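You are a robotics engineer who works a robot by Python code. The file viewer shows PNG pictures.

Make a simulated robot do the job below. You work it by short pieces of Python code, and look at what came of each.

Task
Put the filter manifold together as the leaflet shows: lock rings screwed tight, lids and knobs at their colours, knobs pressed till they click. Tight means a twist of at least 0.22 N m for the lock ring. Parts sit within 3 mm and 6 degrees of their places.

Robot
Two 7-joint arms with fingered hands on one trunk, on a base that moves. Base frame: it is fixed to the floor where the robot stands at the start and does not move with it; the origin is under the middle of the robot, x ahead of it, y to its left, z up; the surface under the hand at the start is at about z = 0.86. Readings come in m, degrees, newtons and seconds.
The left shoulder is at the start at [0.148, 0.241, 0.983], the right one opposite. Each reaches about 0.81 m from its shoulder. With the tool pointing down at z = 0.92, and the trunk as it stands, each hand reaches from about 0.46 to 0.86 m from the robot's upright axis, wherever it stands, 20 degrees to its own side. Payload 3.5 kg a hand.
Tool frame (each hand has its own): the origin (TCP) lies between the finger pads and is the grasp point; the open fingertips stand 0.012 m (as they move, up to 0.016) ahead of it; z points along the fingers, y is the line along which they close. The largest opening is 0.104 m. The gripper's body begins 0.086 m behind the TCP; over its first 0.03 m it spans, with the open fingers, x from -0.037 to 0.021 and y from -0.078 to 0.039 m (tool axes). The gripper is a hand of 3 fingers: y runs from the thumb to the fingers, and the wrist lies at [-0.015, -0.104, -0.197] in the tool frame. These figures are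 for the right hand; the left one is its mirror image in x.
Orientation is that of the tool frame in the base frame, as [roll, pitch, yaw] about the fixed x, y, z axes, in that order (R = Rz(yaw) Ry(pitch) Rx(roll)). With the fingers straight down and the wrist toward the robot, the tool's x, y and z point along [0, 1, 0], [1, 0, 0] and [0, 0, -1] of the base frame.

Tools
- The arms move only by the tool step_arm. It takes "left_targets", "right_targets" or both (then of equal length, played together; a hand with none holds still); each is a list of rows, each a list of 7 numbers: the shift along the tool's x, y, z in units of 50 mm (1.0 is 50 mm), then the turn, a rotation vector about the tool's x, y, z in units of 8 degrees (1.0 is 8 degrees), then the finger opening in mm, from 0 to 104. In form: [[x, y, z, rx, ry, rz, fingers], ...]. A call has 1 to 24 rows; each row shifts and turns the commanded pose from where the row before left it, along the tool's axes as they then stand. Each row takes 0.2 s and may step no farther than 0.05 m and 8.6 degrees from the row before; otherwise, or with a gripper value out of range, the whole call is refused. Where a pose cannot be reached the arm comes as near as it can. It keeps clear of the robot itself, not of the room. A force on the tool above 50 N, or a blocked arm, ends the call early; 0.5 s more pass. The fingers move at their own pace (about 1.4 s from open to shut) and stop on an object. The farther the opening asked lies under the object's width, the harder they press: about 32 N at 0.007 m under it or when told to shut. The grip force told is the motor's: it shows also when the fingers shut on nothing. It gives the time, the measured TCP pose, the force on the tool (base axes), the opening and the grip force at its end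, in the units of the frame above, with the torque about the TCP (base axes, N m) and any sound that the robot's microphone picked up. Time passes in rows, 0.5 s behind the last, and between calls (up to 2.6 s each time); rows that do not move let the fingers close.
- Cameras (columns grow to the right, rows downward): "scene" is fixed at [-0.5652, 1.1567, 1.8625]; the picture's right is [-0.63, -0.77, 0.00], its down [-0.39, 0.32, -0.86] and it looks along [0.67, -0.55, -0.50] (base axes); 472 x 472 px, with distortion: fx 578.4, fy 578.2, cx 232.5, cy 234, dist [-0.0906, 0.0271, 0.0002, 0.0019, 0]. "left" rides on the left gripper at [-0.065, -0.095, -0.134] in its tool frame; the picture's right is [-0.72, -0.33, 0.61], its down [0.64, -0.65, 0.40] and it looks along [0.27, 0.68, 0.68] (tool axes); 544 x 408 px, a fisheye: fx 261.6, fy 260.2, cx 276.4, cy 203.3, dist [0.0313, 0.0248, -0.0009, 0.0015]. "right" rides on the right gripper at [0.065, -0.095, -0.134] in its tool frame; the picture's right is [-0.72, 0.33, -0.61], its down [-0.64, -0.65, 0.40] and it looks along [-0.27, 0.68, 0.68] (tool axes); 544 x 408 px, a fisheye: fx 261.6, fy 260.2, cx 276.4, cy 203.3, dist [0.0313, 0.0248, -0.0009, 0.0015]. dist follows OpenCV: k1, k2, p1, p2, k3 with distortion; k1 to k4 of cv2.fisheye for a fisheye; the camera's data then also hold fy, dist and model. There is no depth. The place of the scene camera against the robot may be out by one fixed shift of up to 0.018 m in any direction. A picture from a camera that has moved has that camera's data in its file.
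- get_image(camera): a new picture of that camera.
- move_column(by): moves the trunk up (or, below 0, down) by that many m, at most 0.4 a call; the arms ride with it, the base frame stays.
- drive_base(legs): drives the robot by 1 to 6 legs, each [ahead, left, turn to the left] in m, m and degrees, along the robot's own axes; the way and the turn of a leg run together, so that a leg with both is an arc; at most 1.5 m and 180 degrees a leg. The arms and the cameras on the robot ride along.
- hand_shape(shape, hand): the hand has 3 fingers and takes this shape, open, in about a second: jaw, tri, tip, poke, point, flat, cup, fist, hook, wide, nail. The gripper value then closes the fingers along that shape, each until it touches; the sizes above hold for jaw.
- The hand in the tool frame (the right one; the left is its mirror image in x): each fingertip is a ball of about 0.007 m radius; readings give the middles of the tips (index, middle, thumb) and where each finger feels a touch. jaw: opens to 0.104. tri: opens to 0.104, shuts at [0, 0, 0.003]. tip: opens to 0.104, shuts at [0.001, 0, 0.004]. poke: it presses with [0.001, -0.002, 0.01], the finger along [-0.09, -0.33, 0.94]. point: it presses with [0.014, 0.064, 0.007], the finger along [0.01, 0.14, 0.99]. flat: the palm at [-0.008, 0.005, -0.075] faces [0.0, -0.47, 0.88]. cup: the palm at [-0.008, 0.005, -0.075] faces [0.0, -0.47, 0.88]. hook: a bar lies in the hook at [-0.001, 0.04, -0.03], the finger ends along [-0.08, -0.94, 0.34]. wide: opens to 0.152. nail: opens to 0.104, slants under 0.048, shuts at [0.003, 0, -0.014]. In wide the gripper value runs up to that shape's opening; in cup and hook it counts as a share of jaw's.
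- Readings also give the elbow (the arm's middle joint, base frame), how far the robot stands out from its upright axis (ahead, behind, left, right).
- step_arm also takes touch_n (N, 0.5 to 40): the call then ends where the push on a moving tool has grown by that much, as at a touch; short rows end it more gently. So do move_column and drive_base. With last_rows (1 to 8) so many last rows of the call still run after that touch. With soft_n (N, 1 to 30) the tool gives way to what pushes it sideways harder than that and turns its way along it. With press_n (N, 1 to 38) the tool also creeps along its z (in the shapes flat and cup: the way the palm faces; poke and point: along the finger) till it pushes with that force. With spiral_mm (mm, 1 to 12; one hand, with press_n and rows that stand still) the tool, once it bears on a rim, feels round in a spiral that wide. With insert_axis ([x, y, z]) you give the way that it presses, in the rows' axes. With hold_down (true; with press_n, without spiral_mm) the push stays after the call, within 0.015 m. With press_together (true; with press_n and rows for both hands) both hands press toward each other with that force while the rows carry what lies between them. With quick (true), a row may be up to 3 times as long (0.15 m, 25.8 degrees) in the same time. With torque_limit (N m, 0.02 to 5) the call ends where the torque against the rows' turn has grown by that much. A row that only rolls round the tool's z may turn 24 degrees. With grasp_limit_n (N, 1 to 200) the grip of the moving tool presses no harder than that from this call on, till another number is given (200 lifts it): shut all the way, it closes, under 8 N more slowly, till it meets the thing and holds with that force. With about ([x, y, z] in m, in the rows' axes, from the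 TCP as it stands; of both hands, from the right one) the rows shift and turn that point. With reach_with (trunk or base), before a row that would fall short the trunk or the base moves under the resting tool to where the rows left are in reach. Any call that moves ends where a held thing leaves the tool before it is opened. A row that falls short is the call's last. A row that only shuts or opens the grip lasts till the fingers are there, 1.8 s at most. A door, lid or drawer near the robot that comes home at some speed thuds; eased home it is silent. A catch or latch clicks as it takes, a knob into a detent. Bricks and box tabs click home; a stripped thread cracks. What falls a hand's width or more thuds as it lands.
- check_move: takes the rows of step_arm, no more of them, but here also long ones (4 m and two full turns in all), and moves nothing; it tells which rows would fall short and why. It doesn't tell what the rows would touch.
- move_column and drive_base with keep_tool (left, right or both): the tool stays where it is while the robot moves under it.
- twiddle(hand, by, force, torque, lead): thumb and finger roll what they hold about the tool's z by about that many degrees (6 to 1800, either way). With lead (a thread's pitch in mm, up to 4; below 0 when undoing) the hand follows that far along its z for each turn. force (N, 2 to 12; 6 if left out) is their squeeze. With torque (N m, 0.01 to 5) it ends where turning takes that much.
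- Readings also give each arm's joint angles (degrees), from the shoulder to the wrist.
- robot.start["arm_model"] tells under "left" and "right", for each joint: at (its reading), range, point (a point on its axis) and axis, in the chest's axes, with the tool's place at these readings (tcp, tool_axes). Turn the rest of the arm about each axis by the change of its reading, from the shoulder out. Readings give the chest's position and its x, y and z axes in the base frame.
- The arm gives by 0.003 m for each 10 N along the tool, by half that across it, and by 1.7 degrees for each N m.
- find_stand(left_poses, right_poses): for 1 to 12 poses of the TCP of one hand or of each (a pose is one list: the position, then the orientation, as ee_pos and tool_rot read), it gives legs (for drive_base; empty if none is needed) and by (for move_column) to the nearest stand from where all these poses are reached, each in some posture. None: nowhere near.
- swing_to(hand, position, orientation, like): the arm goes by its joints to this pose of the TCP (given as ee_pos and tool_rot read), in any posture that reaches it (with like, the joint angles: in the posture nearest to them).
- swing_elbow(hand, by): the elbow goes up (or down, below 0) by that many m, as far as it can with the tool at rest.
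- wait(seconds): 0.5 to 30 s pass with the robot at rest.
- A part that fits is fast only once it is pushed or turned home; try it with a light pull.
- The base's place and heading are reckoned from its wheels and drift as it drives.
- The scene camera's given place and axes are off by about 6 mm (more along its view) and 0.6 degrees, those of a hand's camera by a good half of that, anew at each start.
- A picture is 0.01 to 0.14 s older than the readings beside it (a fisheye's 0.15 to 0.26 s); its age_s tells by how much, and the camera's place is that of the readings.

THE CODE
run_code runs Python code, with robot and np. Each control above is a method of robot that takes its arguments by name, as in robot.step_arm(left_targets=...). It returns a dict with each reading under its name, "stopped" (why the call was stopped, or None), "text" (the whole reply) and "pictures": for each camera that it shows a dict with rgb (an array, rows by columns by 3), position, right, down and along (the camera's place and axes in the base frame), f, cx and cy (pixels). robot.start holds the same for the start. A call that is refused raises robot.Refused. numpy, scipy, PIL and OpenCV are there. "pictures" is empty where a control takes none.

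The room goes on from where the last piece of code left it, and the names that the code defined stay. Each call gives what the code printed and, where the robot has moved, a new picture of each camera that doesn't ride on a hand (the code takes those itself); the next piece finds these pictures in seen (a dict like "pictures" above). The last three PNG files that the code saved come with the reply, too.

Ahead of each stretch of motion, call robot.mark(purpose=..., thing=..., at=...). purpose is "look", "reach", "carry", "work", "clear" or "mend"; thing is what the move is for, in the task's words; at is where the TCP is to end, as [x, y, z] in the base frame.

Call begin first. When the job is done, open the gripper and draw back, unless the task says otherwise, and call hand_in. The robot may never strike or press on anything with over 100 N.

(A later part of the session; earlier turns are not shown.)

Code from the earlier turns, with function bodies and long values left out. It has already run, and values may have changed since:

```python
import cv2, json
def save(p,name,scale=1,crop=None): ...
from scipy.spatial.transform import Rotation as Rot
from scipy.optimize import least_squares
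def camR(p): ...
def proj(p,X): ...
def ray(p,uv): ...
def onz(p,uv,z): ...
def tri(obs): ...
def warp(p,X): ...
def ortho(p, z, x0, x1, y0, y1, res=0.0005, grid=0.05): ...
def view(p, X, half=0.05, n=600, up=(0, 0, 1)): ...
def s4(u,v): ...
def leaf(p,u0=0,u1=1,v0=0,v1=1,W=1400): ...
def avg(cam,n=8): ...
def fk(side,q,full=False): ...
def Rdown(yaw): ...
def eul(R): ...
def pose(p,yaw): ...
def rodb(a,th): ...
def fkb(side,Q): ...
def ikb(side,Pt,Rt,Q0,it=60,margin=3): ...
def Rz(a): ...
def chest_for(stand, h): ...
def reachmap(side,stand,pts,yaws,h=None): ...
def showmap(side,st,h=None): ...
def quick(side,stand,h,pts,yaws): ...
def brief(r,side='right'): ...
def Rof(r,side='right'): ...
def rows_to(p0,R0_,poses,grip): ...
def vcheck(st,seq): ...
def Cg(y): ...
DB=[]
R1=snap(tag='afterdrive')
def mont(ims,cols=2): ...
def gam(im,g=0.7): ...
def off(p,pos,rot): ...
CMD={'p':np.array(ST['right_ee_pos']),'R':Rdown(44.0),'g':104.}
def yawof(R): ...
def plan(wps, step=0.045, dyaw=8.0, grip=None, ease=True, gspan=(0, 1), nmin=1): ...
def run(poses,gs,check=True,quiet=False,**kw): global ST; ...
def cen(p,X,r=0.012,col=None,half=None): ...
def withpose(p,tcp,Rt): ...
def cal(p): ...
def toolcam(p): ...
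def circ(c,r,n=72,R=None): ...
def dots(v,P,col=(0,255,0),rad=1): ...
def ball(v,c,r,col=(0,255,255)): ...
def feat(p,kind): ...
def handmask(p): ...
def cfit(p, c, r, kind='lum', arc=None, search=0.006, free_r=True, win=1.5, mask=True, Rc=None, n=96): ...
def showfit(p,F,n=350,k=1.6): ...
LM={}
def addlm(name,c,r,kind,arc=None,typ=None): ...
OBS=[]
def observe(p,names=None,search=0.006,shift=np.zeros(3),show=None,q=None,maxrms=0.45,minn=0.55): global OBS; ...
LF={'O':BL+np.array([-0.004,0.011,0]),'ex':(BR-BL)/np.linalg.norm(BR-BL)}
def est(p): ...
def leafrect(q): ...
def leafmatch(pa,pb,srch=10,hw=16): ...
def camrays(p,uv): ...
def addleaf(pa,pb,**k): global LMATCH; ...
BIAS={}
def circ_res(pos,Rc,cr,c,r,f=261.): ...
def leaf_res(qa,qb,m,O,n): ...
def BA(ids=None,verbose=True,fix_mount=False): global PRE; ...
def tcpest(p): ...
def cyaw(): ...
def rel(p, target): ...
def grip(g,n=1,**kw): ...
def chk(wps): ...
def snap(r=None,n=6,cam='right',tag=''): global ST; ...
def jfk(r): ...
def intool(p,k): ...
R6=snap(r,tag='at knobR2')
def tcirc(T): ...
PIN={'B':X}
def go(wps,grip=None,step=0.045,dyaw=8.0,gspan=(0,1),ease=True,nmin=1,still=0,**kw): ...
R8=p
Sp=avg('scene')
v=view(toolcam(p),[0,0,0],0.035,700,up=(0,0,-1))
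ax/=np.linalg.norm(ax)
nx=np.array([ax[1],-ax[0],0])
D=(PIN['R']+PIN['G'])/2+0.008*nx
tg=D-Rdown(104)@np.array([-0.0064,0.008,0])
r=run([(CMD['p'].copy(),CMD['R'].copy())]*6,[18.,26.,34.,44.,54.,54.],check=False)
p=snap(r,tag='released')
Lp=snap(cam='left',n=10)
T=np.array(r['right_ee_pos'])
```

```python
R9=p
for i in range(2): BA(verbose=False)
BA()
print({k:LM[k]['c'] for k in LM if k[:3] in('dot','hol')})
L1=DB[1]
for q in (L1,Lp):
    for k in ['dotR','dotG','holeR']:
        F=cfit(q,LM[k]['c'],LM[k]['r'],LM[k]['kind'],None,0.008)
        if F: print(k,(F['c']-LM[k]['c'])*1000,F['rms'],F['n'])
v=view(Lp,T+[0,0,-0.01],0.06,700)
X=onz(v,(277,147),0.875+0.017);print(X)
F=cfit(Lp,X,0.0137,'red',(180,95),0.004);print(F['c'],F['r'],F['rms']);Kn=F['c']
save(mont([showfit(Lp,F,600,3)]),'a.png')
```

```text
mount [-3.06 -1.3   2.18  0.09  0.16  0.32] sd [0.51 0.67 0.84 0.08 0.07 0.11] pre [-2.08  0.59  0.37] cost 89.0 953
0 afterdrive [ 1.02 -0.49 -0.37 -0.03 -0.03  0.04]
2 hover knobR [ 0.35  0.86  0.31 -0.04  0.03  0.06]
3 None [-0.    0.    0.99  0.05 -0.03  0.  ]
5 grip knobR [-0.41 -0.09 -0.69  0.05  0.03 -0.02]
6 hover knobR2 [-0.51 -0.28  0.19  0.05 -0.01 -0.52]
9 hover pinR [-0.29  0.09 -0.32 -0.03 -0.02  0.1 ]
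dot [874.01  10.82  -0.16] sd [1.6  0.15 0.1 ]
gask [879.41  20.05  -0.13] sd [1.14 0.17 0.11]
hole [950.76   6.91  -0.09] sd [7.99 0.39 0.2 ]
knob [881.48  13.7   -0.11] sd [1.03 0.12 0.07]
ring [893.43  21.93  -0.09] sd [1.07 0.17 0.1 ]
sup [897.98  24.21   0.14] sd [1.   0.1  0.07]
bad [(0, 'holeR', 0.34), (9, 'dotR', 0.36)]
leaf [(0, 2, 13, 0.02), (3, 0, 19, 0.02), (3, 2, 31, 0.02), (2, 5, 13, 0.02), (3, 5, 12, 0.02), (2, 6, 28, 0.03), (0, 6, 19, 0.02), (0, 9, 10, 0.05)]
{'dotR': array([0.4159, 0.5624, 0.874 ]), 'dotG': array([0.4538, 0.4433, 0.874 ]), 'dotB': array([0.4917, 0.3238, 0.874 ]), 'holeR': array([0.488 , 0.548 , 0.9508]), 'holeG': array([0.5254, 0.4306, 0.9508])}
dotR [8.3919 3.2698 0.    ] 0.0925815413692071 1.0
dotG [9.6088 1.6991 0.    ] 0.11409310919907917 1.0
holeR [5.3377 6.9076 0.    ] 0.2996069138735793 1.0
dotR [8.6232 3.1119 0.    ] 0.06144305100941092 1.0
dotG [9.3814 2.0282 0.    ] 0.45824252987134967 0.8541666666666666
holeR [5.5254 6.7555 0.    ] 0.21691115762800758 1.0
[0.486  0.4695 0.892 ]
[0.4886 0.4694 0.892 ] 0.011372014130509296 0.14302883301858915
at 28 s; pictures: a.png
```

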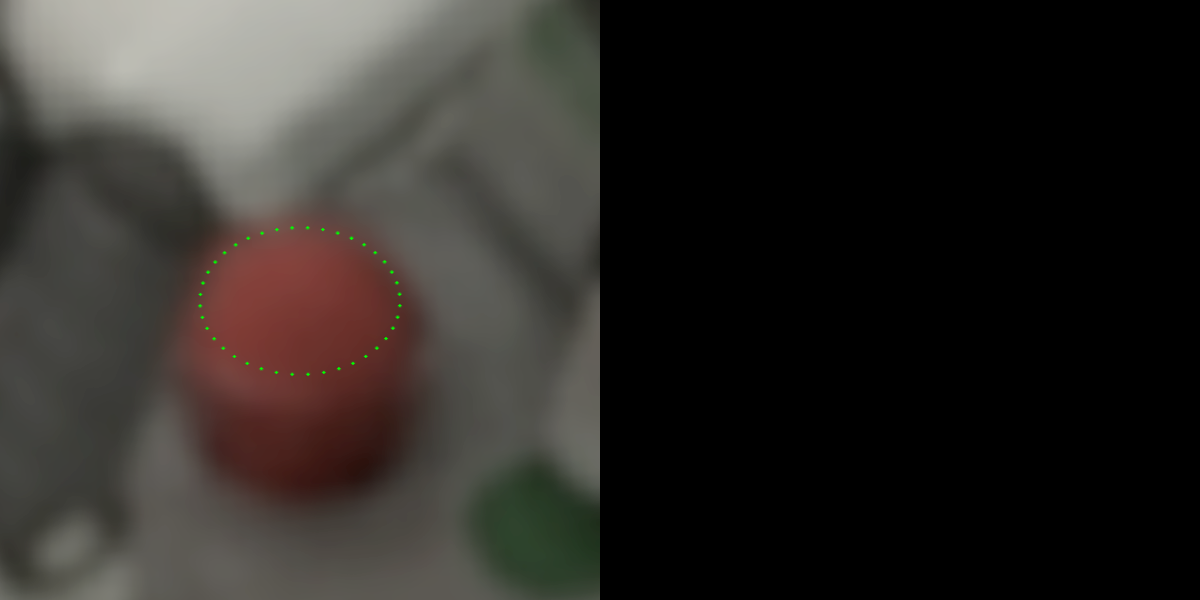

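```python
def planeview(q,t,Rt,x,y0=-0.1,y1=0.09,z0=-0.12,z1=0.03,res=0.00025):
    ys=np.arange(y0,y1,res);zs=np.arange(z0,z1,res)
    X=t+(np.stack([np.full((len(zs),len(ys)),x),np.tile(ys,(len(zs),1)),np.tile(zs[:,None],(1,len(ys)))],-1))@Rt.T
    im=gam(warp(q,X),0.6).copy()
    for y in np.arange(-0.08,0.09,0.02):
        for z in np.arange(-0.1,0.03,0.02):
            cv2.drawMarker(im,(int((y-y0)/res),int((z-z0)/res)),(255,255,0),cv2.MARKER_CROSS,5,1)
        cv2.putText(im,'%d'%round(y*1000),(int((y-y0)/res)-8,12),0,0.4,(255,255,0))
    for z in np.arange(-0.1,0.03,0.02): cv2.putText(im,'%d'%round(z*1000),(2,int((z-z0)/res)+4),0,0.4,(255,255,0))
    return im
LOFF=np.array([-0.009,-0.0025,0])
def lcal(p): q=dict(p);q['position']=p['position']+LOFF;return q
save(mont([planeview(toolcam(R9),np.zeros(3),np.eye(3),0.012),planeview(lcal(Lp),R9['tcp'],R9['Rt'],0.012),planeview(toolcam(R6),np.zeros(3),np.eye(3),0.012),planeview(toolcam(R1),np.zeros(3),np.eye(3),0.012)]),'a.png')
save(mont([ortho(est(R1),0.9,0.39,0.57,0.38,0.58,0.0003,0.02),ortho(lcal(Lp),0.892,0.39,0.57,0.38,0.58,0.0003,0.02)]),'b.png')
```

```text
at 28 s; pictures: a.png, b.png
```

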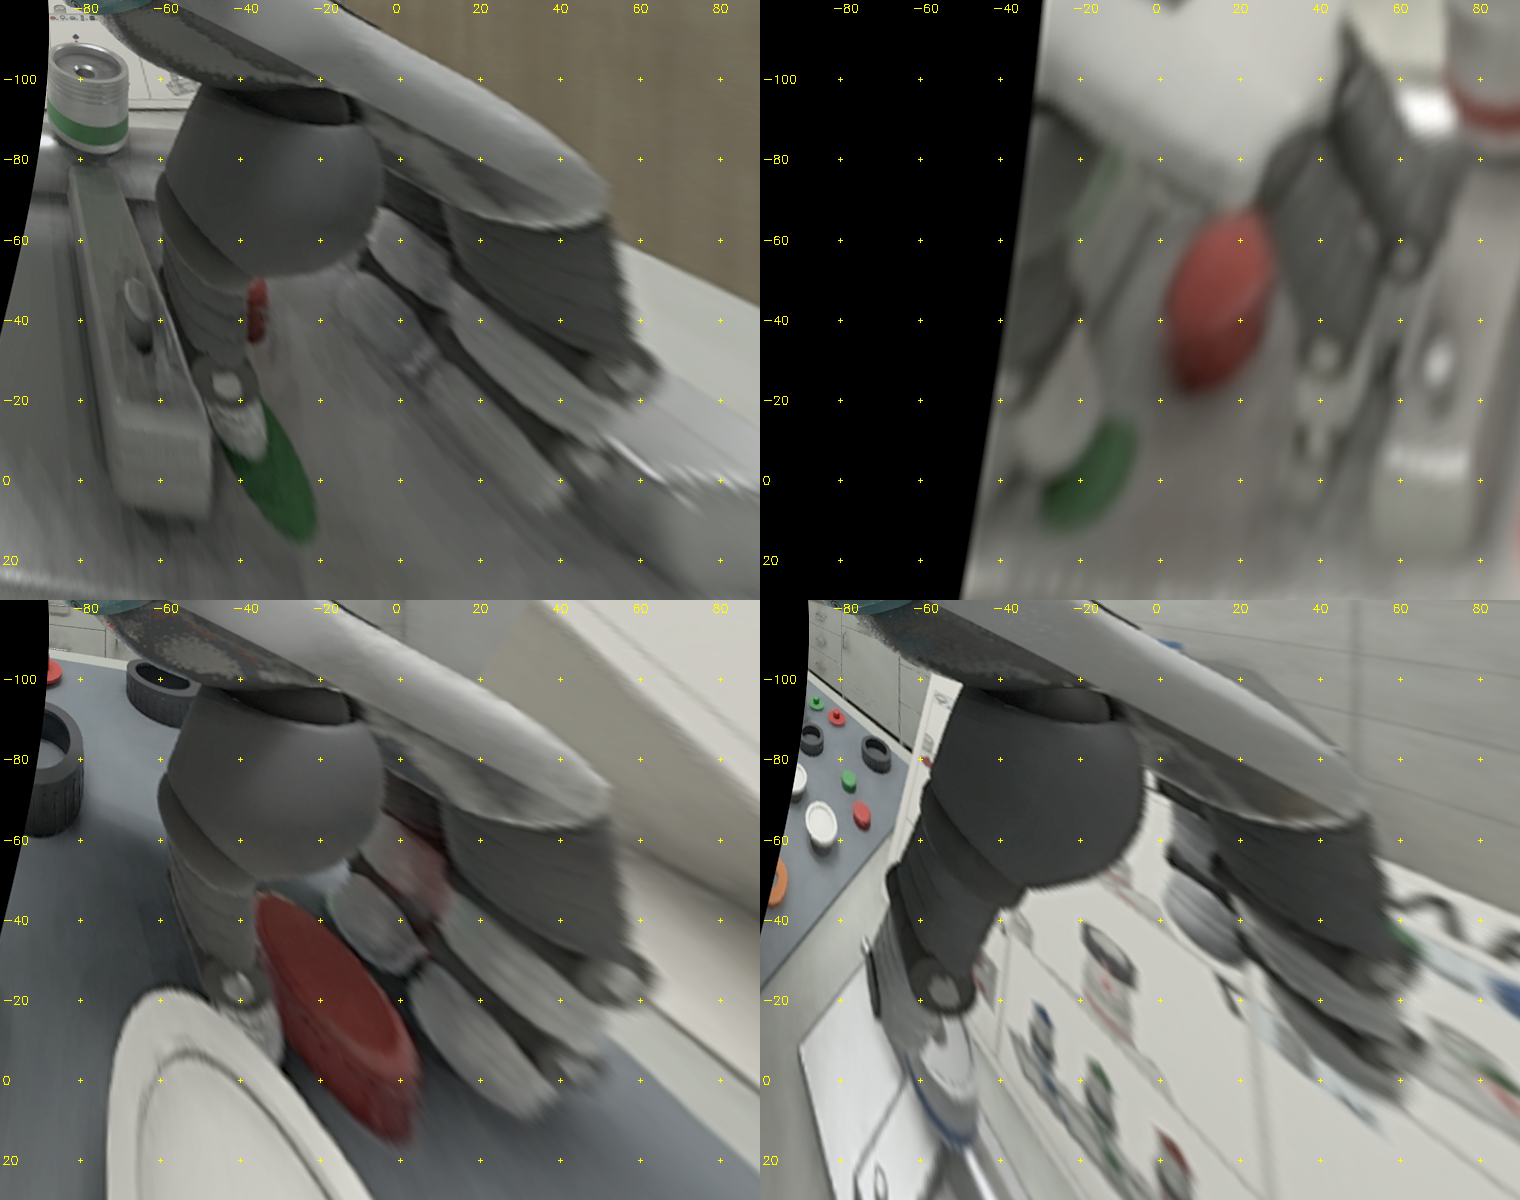

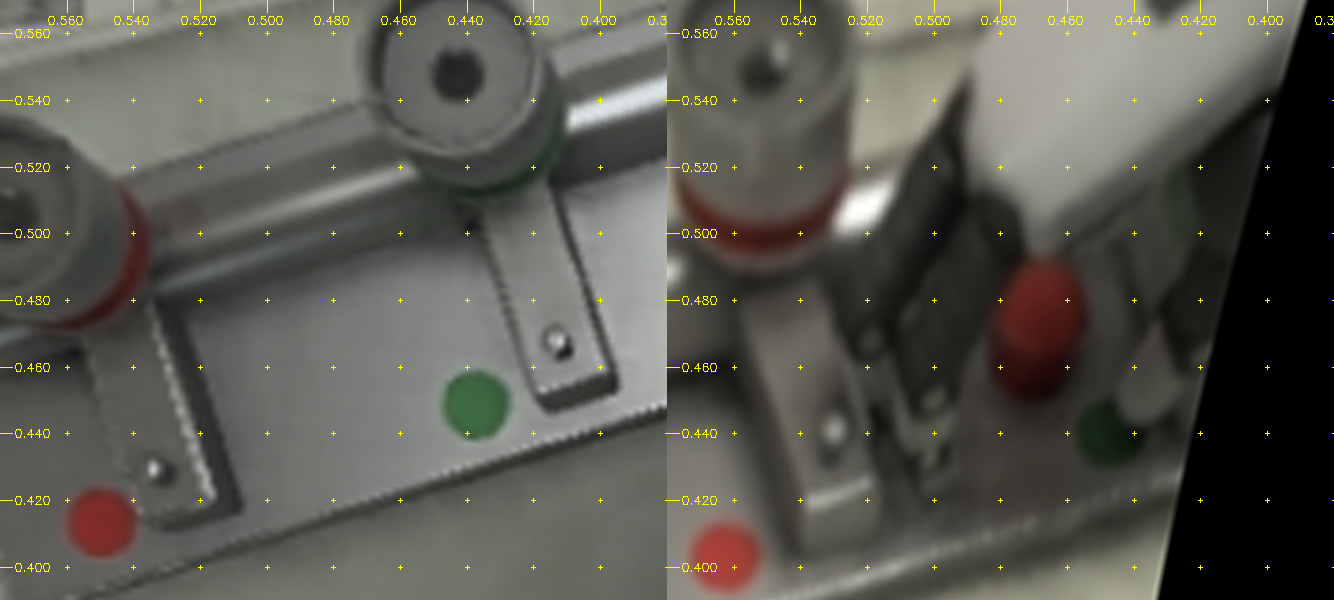

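```python
observe(R9,['dotG','holeG'],search=0.004,show='c.png');print(addleaf(R1,R9),addleaf(R8,R9))
def cyl(v,c,r,z0,z1,col=(0,255,0),n=40):
    dots(v,circ([c[0],c[1],z1],r,n),col);dots(v,circ([c[0],c[1],z0],r,n),(255,255,0))
Kn=np.array([0.477,0.467,0.891])
ims=[]
for q in (est(R9),lcal(Lp)):
    v=view(q,Kn-[0,0,0.008],0.03,700);v['rgb']=gam(v);cyl(v,Kn,0.0135,0.874,0.890);ims.append(v)
save(mont(ims),'a.png')
```

```text
dotG [0.4523 0.444  0.874 ] r 10.90 rms 0.35 n 0.50 BAD
holeG [0.5208 0.4318 0.9508] r 6.80 rms 0.53 n 0.50 BAD
0 0
at 28 s; pictures: a.png
```

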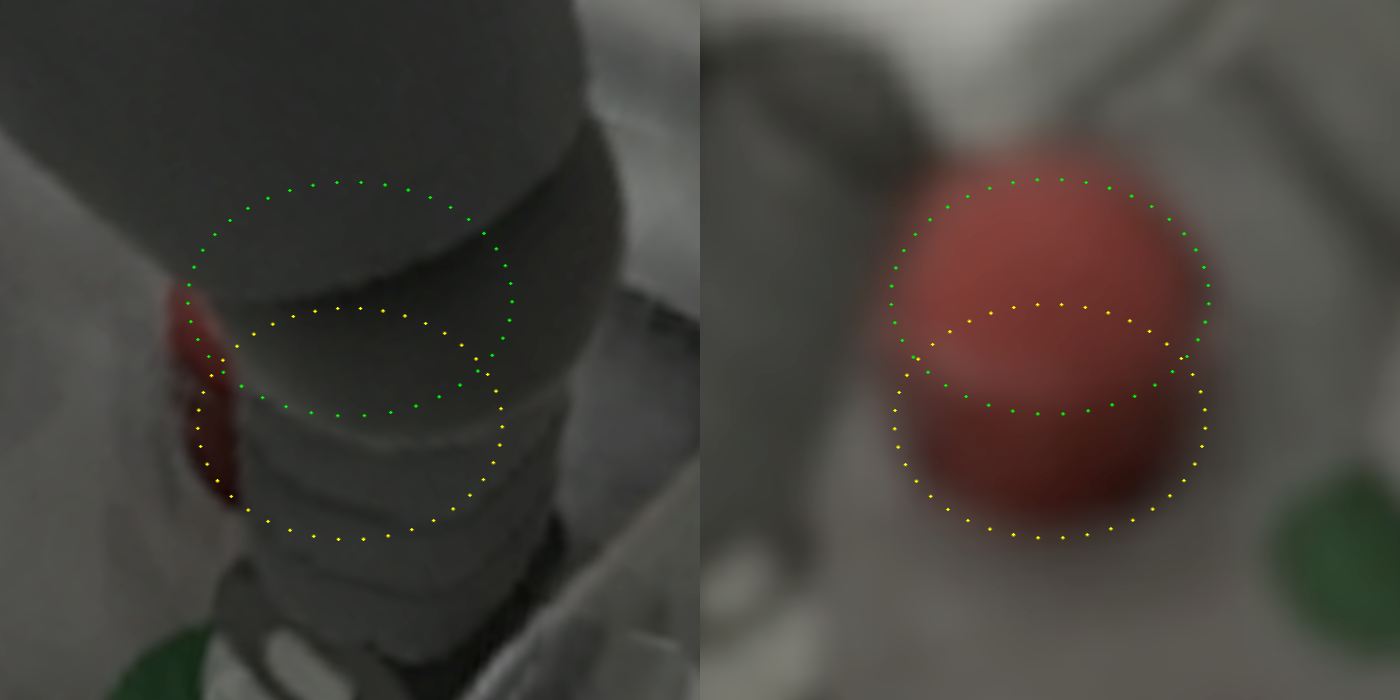

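```python
def Rtilt(yaw,tilt): return Rdown(yaw)@Rot.from_euler('y',-tilt,degrees=True).as_matrix()
print((Rtilt(105,12)@[0,0,-1]))  # direction of the hand above the TCP
D0=(PIN['R']+PIN['G'])/2;D0[2]=0
def mf(n_,a_,z): return D0+n_*nx+a_*ax+[0,0,z]
from scipy.spatial.transform import Slerp
def line(p1,R1_,n,g1=None,still=0):
    p0=CMD['p'].copy();s=Slerp([0,1],Rot.from_matrix([CMD['R'],R1_]));u=np.arange(1,n+1)/n
    g1=CMD['g'] if g1 is None else g1
    ps=[(p0+(np.array(p1)-p0)*x,s(x).as_matrix()) for x in u];gs=[float(g1)]*n
    return ps+[ps[-1]]*still,gs+[gs[-1]]*still
robot.mark(purpose='mend',thing='red knob',at=list(mf(0.0267,-0.010,0.889)))
r=run(*line(mf(0.012,-0.008,0.890),Rtilt(105,12),3,38,still=2))
p=snap(r,tag='regrip approach');print(r['right_fingertips'],(p['tcp']-D0)@nx,(p['tcp']-D0)@ax)
Lp=snap(cam='left',n=10)
ims=[]
for q in (est(p),lcal(Lp)):
    v=view(q,Kn-[0,0,0.008],0.04,700);v['rgb']=gam(v);cyl(v,Kn,0.0135,0.874,0.890);ims.append(v)
save(mont(ims),'a.png')
```

```text
[-0.2008 -0.0538  0.9781]
stopped: None | t 29.8 | pos [0.4601, 0.4663, 0.8904] rot [179.9, 11.7, -164.9] F [-0.4, -0.5, 0.5] M [0.02, 0.04, 0.02] w 0.0384 gf 0.1
   meas-cmd mm [0.4 0.1 0.4] {'right_mean force': [0.15, 0.3, 0.0]}
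[[0.0058, 0.0264, 0.0048], [-0.0112, 0.026, 0.0042], [0.0002, -0.0265, 0.003]] 0.012413353366635524 -0.008059750957295598
at 30 s; pictures: scene, a.png
```

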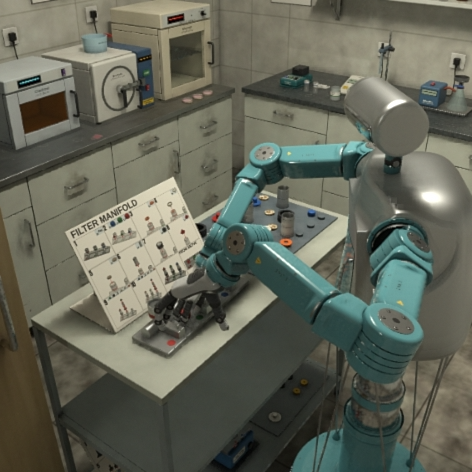

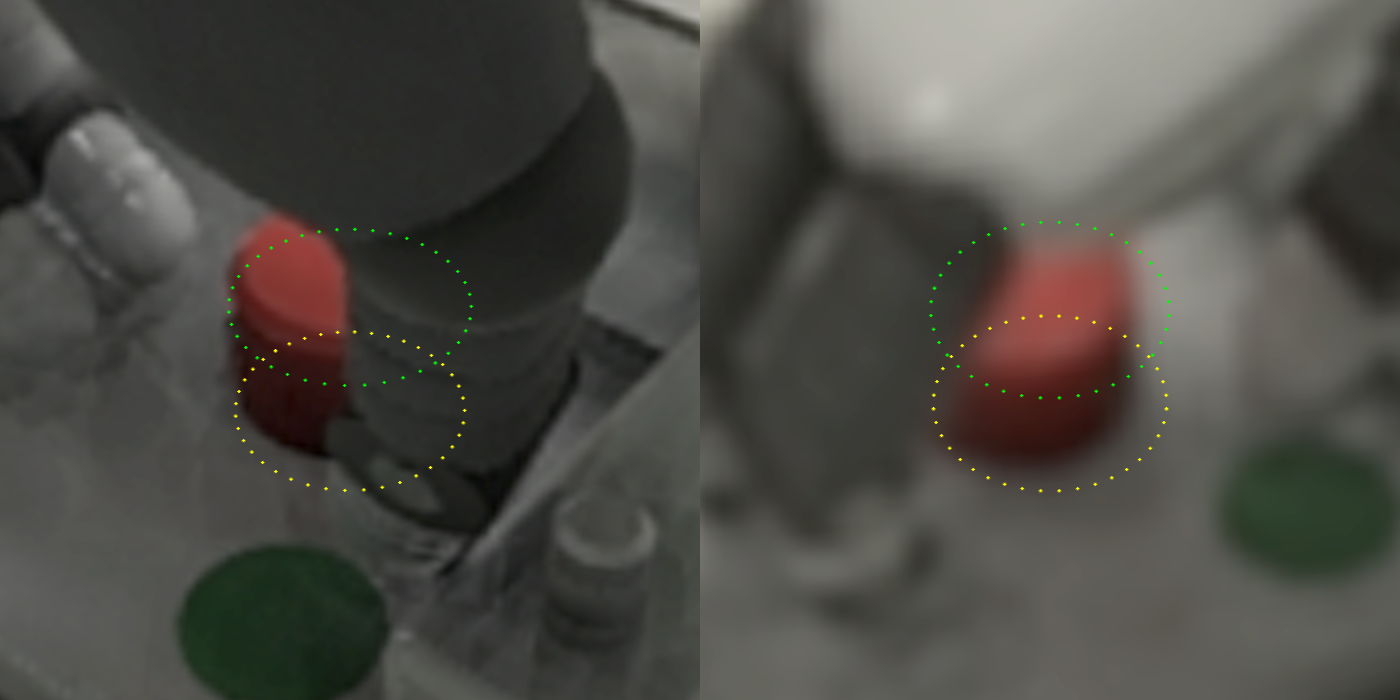

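```python
R10=p
for q in (L1,Lp):
    for k in ['dotR','dotG','holeR']:
        F=cfit(q,LM[k]['c'],LM[k]['r'],LM[k]['kind'],None,0.008)
        if F: print(k,(F['c']-LM[k]['c'])*1000,F['rms'],F['n'])
print(Lp['position'],DB[R9['id']+1]['position'])
F=cfit(est(p),LM['dotG']['c'],LM['dotG']['r'],'green',None,0.006,mask=False);print('dotG right',(F['c']-LM['dotG']['c'])*1000,F['r'],F['rms'])
La=DB[R9['id']+1]
save(mont([gam(view(lcal(La),[0.46,0.48,0.885],0.07,700)),gam(view(lcal(Lp),[0.46,0.48,0.885],0.07,700))]),'a.png')
save(mont([ortho(est(R9),0.874,0.42,0.52,0.40,0.50,0.00015,0.01),ortho(est(p),0.874,0.42,0.52,0.40,0.50,0.00015,0.01)]),'b.png')
```

```text
dotR [8.3919 3.2698 0.    ] 0.0925815413692071 1.0
dotG [9.6088 1.6991 0.    ] 0.11409310919907917 1.0
holeR [5.3377 6.9076 0.    ] 0.2996069138735793 1.0
dotR [8.5409 2.9252 0.    ] 0.0778222851069978 1.0
dotG [9.5132 1.0221 0.    ] 0.3921875910780872 1.0
holeR [5.2929 6.8747 0.    ] 0.28136641851618877 1.0
[0.1307 0.5546 1.2894] [0.1305 0.5559 1.2902]
dotG right [-0.5287  0.5644  0.    ] 0.010852674508881836 0.31905248815945664
at 30 s; pictures: a.png, b.png
```

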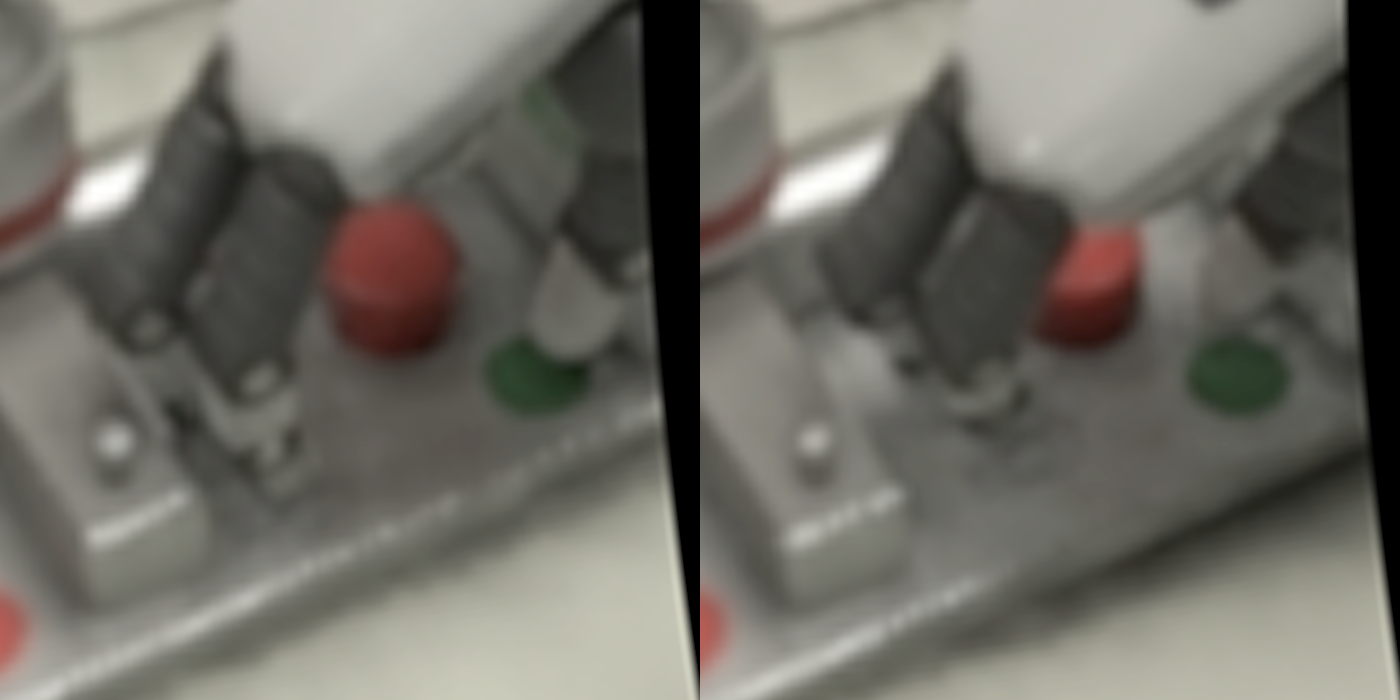

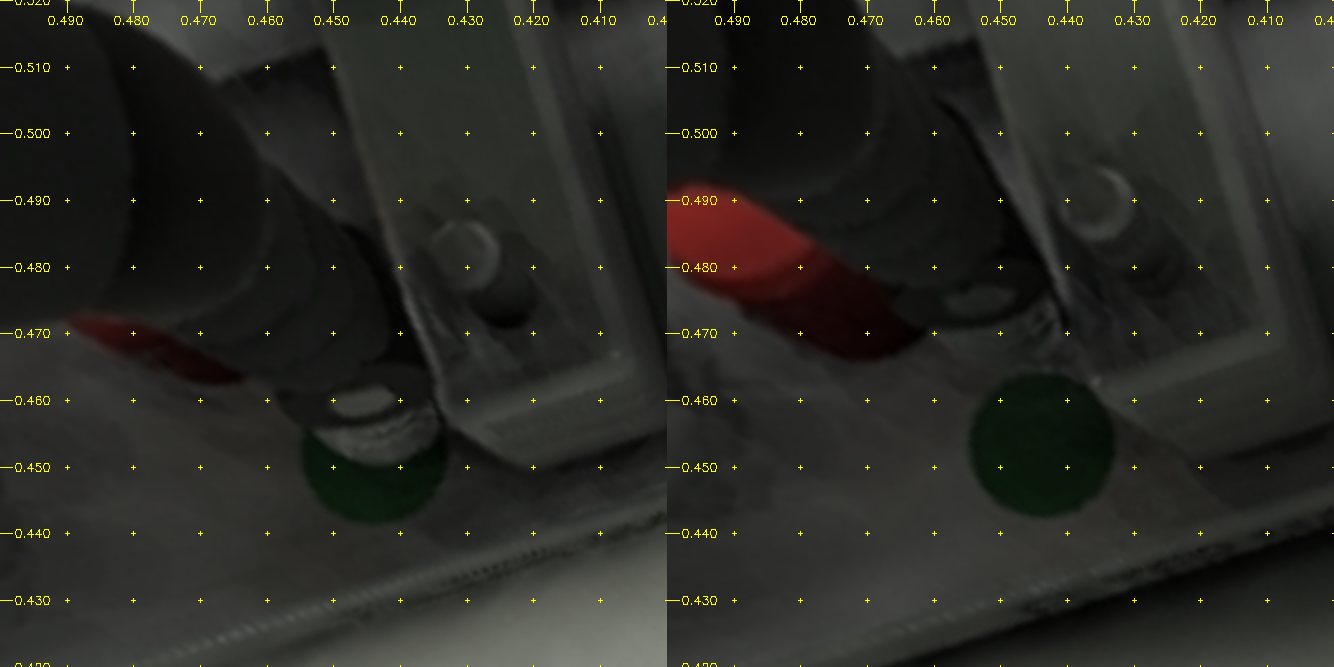

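```python
r=run(*line(mf(0.0283,-0.0098,0.889),Rtilt(106,14),4,38,still=1),touch_n=3)
p=snap(r,tag='regrip at');print(r['right_fingertips'],(p['tcp']-D0)@nx,(p['tcp']-D0)@ax)
Kn=np.array([0.4797,0.4705,0.891])
v=view(est(p),Kn-[0,0,0.008],0.04,700);v['rgb']=gam(v);cyl(v,Kn,0.0135,0.874,0.890)
F=cfit(est(p),Kn,0.0137,'red',(180,95),0.004,free_r=False);print(F and (F['c'],F['rms'],F['n'],(F['c']-[0,0,0.007]-p['tcp'])@p['Rt']))
save(v,'a.png')
```

```text
stopped: None | t 31.3 | pos [0.4765, 0.4702, 0.8909] rot [179.9, 13.7, -163.9] F [-0.2, -0.1, 0.5] M [-0.06, 0.01, 0.0] w 0.0356 gf 0.0
   meas-cmd mm [0.7 0.7 1.9] {'right_touch': [None, None, [0.0022, -0.0406, -0.0105]]}
[[0.0058, 0.0264, 0.0048], [-0.0112, 0.026, 0.0042], [0.0003, -0.0265, 0.0027]] 0.029221955489880037 -0.00934072506416084
(array([0.4799, 0.4699, 0.891 ]), 0.27770519000076305, np.float64(0.46), array([-0.0014, -0.0012,  0.0075]))
at 31 s; pictures: scene, a.png
```

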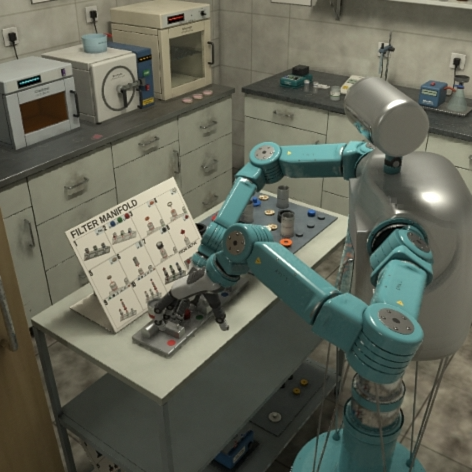

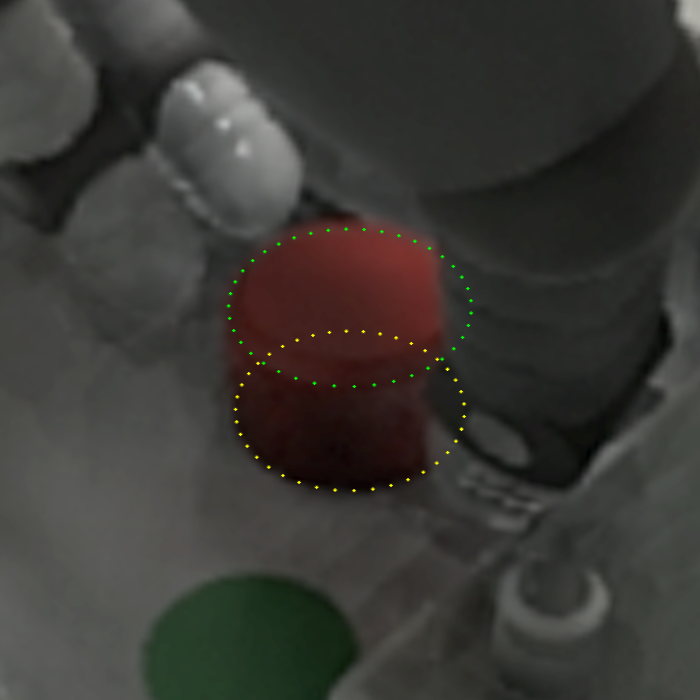

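```python
c=CMD['p'].copy();Rc=CMD['R'].copy()
r=run([(c+[0,0,-0.001],Rc),(c+[0,0,-0.0025],Rc),(c+[0,0,-0.0025],Rc),(c+[0,0,-0.0025],Rc),(c+[0,0,-0.0025],Rc)],[32.,26.,19.,19.,19.],check=False)
print(r['right_fingertips'])
p=snap(r,tag='regrip closed')
v=view(est(p),Kn-[0,0,0.008],0.04,700);v['rgb']=gam(v);cyl(v,Kn,0.0135,0.874,0.890);save(v,'a.png')
```

```text
stopped: None | t 33.1 | pos [0.4745, 0.468, 0.8879] rot [179.6, 13.6, -163.9] F [-0.8, 0.6, 3.5] M [0.08, 0.07, 0.02] w 0.021 gf 14.0
   meas-cmd mm [-1.3 -1.5  1.4] {'right_mean force': [-0.32, 0.2, 3.37], 'right_touch': [[0.0044, 0.0153, 0.0057], [-0.0088, 0.0142, 0.0016], [-0.0001, -0.0094, 0.0008]]}
[[0.0055, 0.0188, 0.0025], [-0.0103, 0.0197, 0.0044], [0.001, -0.0155, 0.002]]
at 33 s; pictures: scene, a.png
```

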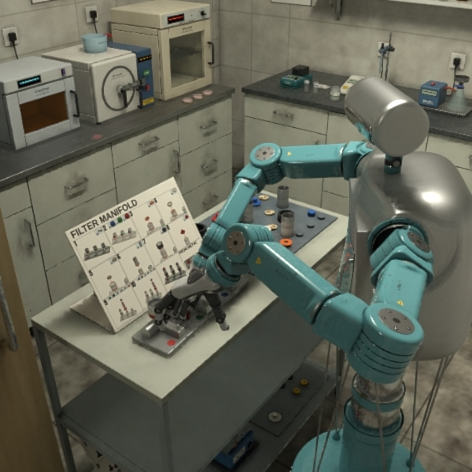

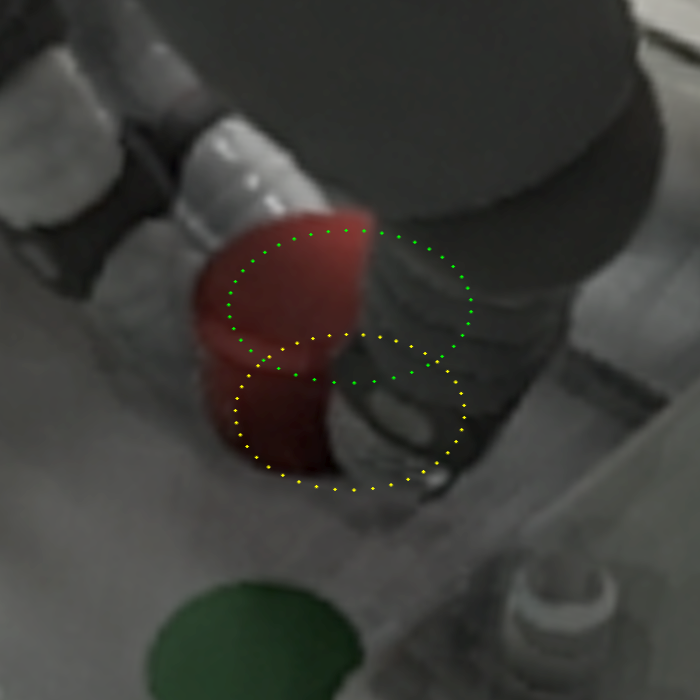

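```python
def gop(wps,Rc=None,step=0.03,still=2,grip=None,**kw):
    # path with fixed orientation
    Rc=CMD['R'].copy() if Rc is None else Rc
    y=cyaw();ps,gs=plan([tuple(w)+(y,) for w in wps],step,8,grip)
    ps=[(p_,Rc) for p_,_ in ps];ps+=[ps[-1]]*still;gs+=[gs[-1]]*still
    return run(ps,gs,**kw)
P=PIN['R'];o=Rof(r)@np.array([-0.0015,0.0035,0.003]);print(o)
robot.mark(purpose='carry',thing='red knob',at=[P[0]-o[0],P[1]-o[1],0.914])
c=CMD['p']
r=gop([(c[0]-0.006,c[1]-0.001,0.91),(0.445,0.485,0.94),(P[0]-o[0],P[1]-o[1],0.945)])
p=snap(r,tag='hover pinR 2');R11=p;print(r['right_fingertips'])
Lp=snap(cam='left',n=10);T=p['tcp']
observe(p,search=0.004,show='c.png');print(addleaf(R1,p),addleaf(R8,p))
save(mont([gam(view(est(p),T+[0,0,-0.018],0.04,700),0.6),gam(view(lcal(Lp),T+[0,0,-0.018],0.04,700))]),'a.png')
```

```text
[ 0.0011  0.004  -0.0025]
stopped: None | t 35.0 | pos [0.4284, 0.5262, 0.9438] rot [179.8, 13.6, -164.0] F [-0.5, -0.4, -0.6] M [0.01, -0.02, -0.01] w 0.0229 gf 12.9
   meas-cmd mm [ 2.3  0.8 -1.2] {'right_mean force': [0.02, 0.07, -0.11], 'right_touch': [[0.004, 0.0131, 0.0031], [-0.009, 0.0147, 0.0018], [0.0007, -0.0099, 0.0011]]}
[[0.0055, 0.0188, 0.0025], [-0.0104, 0.0193, 0.003], [0.001, -0.0155, 0.002]]
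dotR [0.4158 0.563  0.874 ] r 10.74 rms 0.15 n 0.80 
dotG [0.4532 0.4436 0.874 ] r 10.79 rms 0.16 n 1.00 
18 8
at 35 s; pictures: scene, c.png, a.png
```

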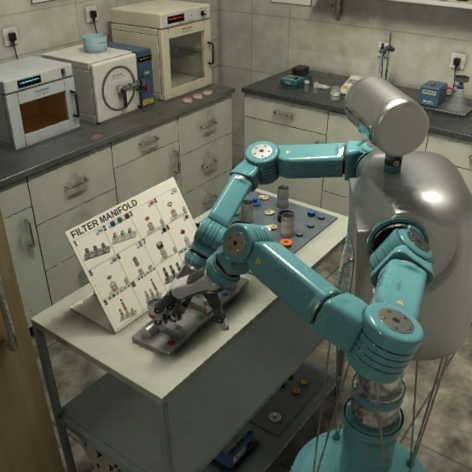

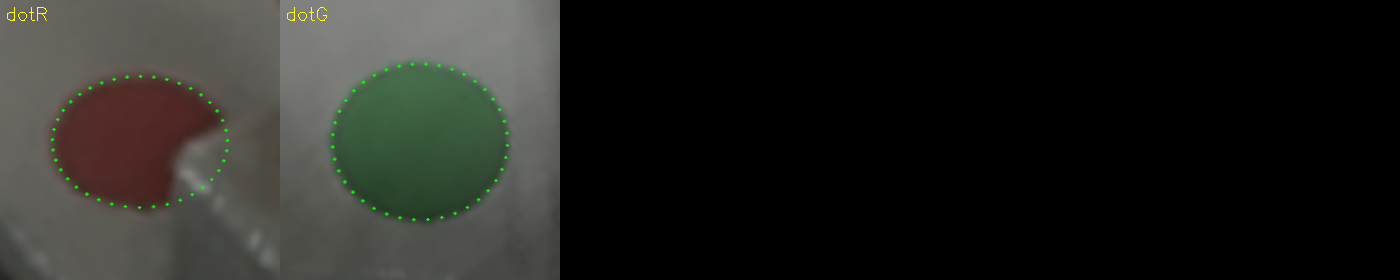

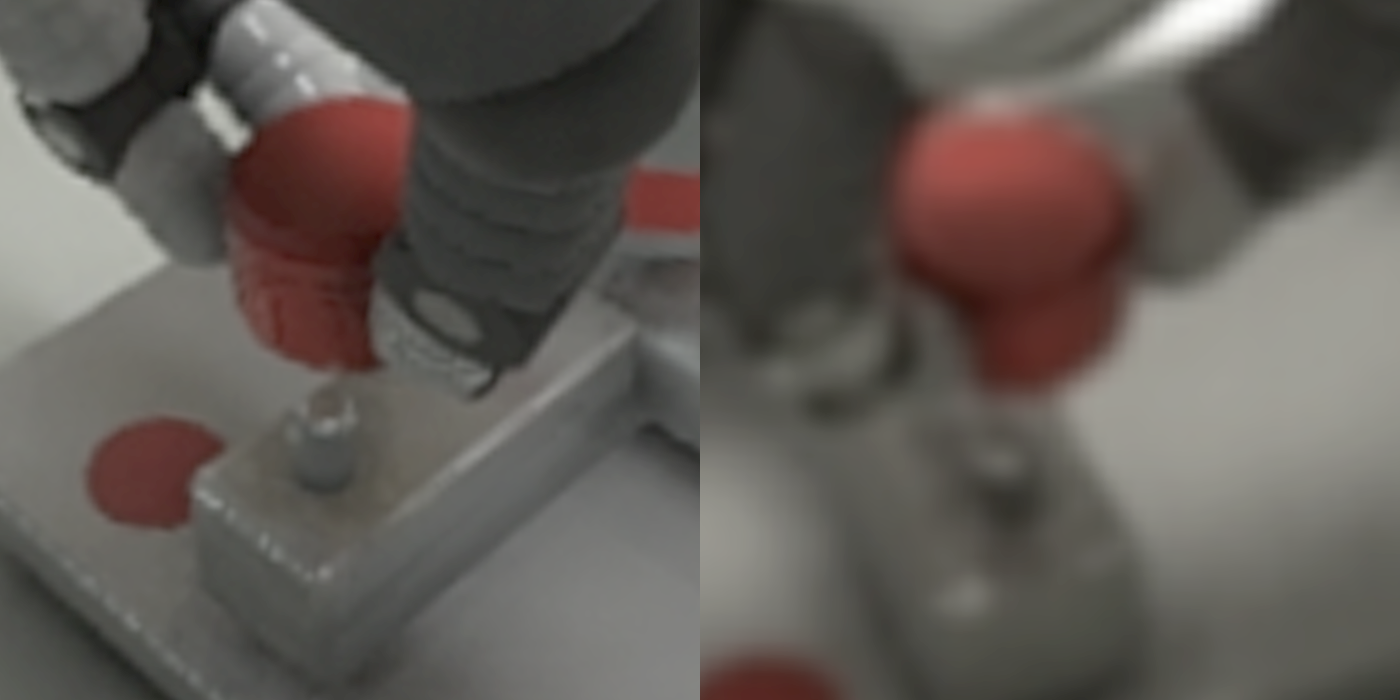

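```python
_est=est
def est(p):
    if 'fix' in p:
        q=dict(p);q['position']=p['fix'][0].copy();q['right'],q['down'],q['along']=p['fix'][1].T;return q
    if p.get('cam')=='left':
        q=dict(p);q['position']=p['position']+p['Rt']@LM_['p'];q['right'],q['down'],q['along']=(p['Rt']@LM_['R']@p['Rt'].T@camR(p)).T;return q
    return _est(p)
LM_={'p':L1['Rt'].T@LOFF,'R':np.eye(3)}
PTS=[]  # (id, 3D point, uv)
def localize(p,refs=(),names=None,sp=0.8,sr=0.15,verbose=True,search=0.003,leafsr=6):
    if names is None or len(names): observe(p,names,search=search,q=est(p))
    ms=[]
    for ref in refs:
        m=leafmatch(ref,p,srch=leafsr)
        if m: m['ca']=camrays(ref,m['ua']);m['cb']=camrays(p,m['ub']);qa=est(ref);ms.append((m,(qa['position'],camR(qa))))
    ob=[o for o in OBS if o['id']==p['id']]
    for o in ob: o['cr']=camrays(p,o['E'][::max(1,len(o['E'])//16)])
    d0=p.pop('d',None);p.pop('fix',None);q0=est(p);piv=p['tcp'] if p['cam']=='right' else q0['position']
    def pose_(x):
        Rr=Rot.from_rotvec(np.radians(x[3:])).as_matrix();return piv+x[:3]/1000+Rr@(q0['position']-piv),Rr@camR(q0)
    def parts(x):
        Q=pose_(x);R=[(circ_res(*Q,o['cr'],LM[o['lm']]['c'],LM[o['lm']]['r'])-BIAS.get(LM[o['lm']]['typ'],0))/(0.35 if p['cam']=='right' else 0.7) for o in ob]
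        R+=[leaf_res(qa,Q,m,LF['O'],LF['n'])/0.15 for m,qa in ms]
        return R+[x/np.array([sp]*3+[sr,sr,sr*1.5])]
    s=least_squares(lambda x:np.concatenate(parts(x)),np.zeros(6),loss='soft_l1',f_scale=1.5);x=s.x
    if p['cam']=='right': p['d']=x
    else: p['fix']=pose_(x)
    sd=np.sqrt(np.diag(np.linalg.inv(s.jac.T@s.jac)));R=parts(x)
    if verbose: print('loc',p['cam'],p['id'],x.round(2),'sd',sd.round(2),[(o['lm'],round(float(np.sqrt(np.mean(r_**2))),1)) for o,r_ in zip(ob,R)],[(len(m['ua']),round(float(np.median(abs(r_))),1)) for (m,_),r_ in zip(ms,R[len(ob):])])
OBS=[o for o in OBS if o['lm'][:4]!='hole']
for k in ('holeR','holeG'): LM[k]['alive']=False
for i in range(2): BA(verbose=False)
BA()
for i in range(2): localize(L1,[R1,R11],['dotR','dotG'],sp=4,sr=0.5,search=0.006,leafsr=12)
OBS=[o for o in OBS if DB[o['id']]['cam']=='right']
LM_['p']=L1['Rt'].T@(L1['fix'][0]-L1['position']);LM_['R']=L1['Rt'].T@L1['fix'][1]@camR(L1).T@L1['Rt'];print(LM_['p'],np.degrees(Rot.from_matrix(LM_['R']).as_rotvec()))
def locl(Lp,names=('dotR','dotG'),**k):
    global OBS
    localize(Lp,[L1],list(names),sp=1.0,sr=0.1,**k);OBS=[o for o in OBS if DB[o['id']]['cam']=='right']
locl(Lp,['dotG'])
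vs=[view(est(q),PIN['R']-[0,0,0.005],0.02,450) for q in (R1,R8,R11,L1)]+[view(est(q),PIN['G']-[0,0,0.005],0.02,450) for q in (R1,R9,R10,L1)]
for v,k in zip(vs,'RRRRGGGG'):
    v['rgb']=gam(v,0.6);cyl(v,PIN[k],0.004,0.899,0.911,n=16)
save(mont(vs,4),'a.png')
```

```text
mount [-3.15 -1.36  2.04  0.11  0.18  0.27] sd [0.46 0.62 0.82 0.07 0.06 0.1 ] pre [-1.73  0.31  0.35] cost 86.0 1012
0 afterdrive [ 1.16 -0.48 -0.27 -0.03 -0.02 -0.  ]
2 hover knobR [ 0.35  0.88  0.26 -0.04  0.03  0.03]
3 None [-0.    0.    0.96  0.04 -0.03  0.  ]
5 grip knobR [-0.43 -0.07 -0.74  0.05  0.03 -0.05]
6 hover knobR2 [-0.53 -0.24  0.19  0.07 -0.01 -0.55]
9 hover pinR [-0.46  0.23 -0.28 -0.02 -0.02  0.04]
19 hover pinR 2 [ 0.11 -0.21 -0.04 -0.04 -0.02  0.16]
dot [874.07  10.88  -0.18] sd [1.3  0.12 0.09]
gask [879.52  20.05  -0.13] sd [1.13 0.17 0.11]
knob [881.49  13.7   -0.12] sd [1.02 0.12 0.07]
ring [893.41  21.95  -0.1 ] sd [1.06 0.17 0.1 ]
sup [898.04  24.23   0.13] sd [0.99 0.09 0.07]
bad [(9, 'dotR', 0.37)]
leaf [(0, 2, 13, 0.02), (3, 0, 19, 0.01), (3, 2, 31, 0.02), (2, 5, 13, 0.02), (3, 5, 12, 0.02), (2, 6, 28, 0.03), (0, 6, 19, 0.03), (0, 9, 10, 0.04), (0, 19, 18, 0.02), (9, 19, 8, 0.02)]
loc left 1 [ 5.74  0.49 -4.51  0.02  0.22 -0.27] sd [1.22 1.43 1.73 0.1  0.2  0.11] [('dotR', 0.2), ('dotG', 0.3)] [(39, 0.1), (16, 0.2)]
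loc left 1 [ 5.77  0.56 -4.5   0.01  0.22 -0.27] sd [1.24 1.46 1.74 0.1  0.2  0.11] [('dotR', 0.2), ('dotG', 0.3)] [(37, 0.1), (16, 0.2)]
[ 0.0008 -0.0037  0.0045] [0.1482 0.1626 0.2713]
loc left 20 [-0.17  0.26  0.03  0.01  0.01  0.03] sd [0.65 0.79 0.7  0.07 0.07 0.07] [('dotG', 0.4)] [(24, 0.1)]
at 35 s; pictures: a.png
```

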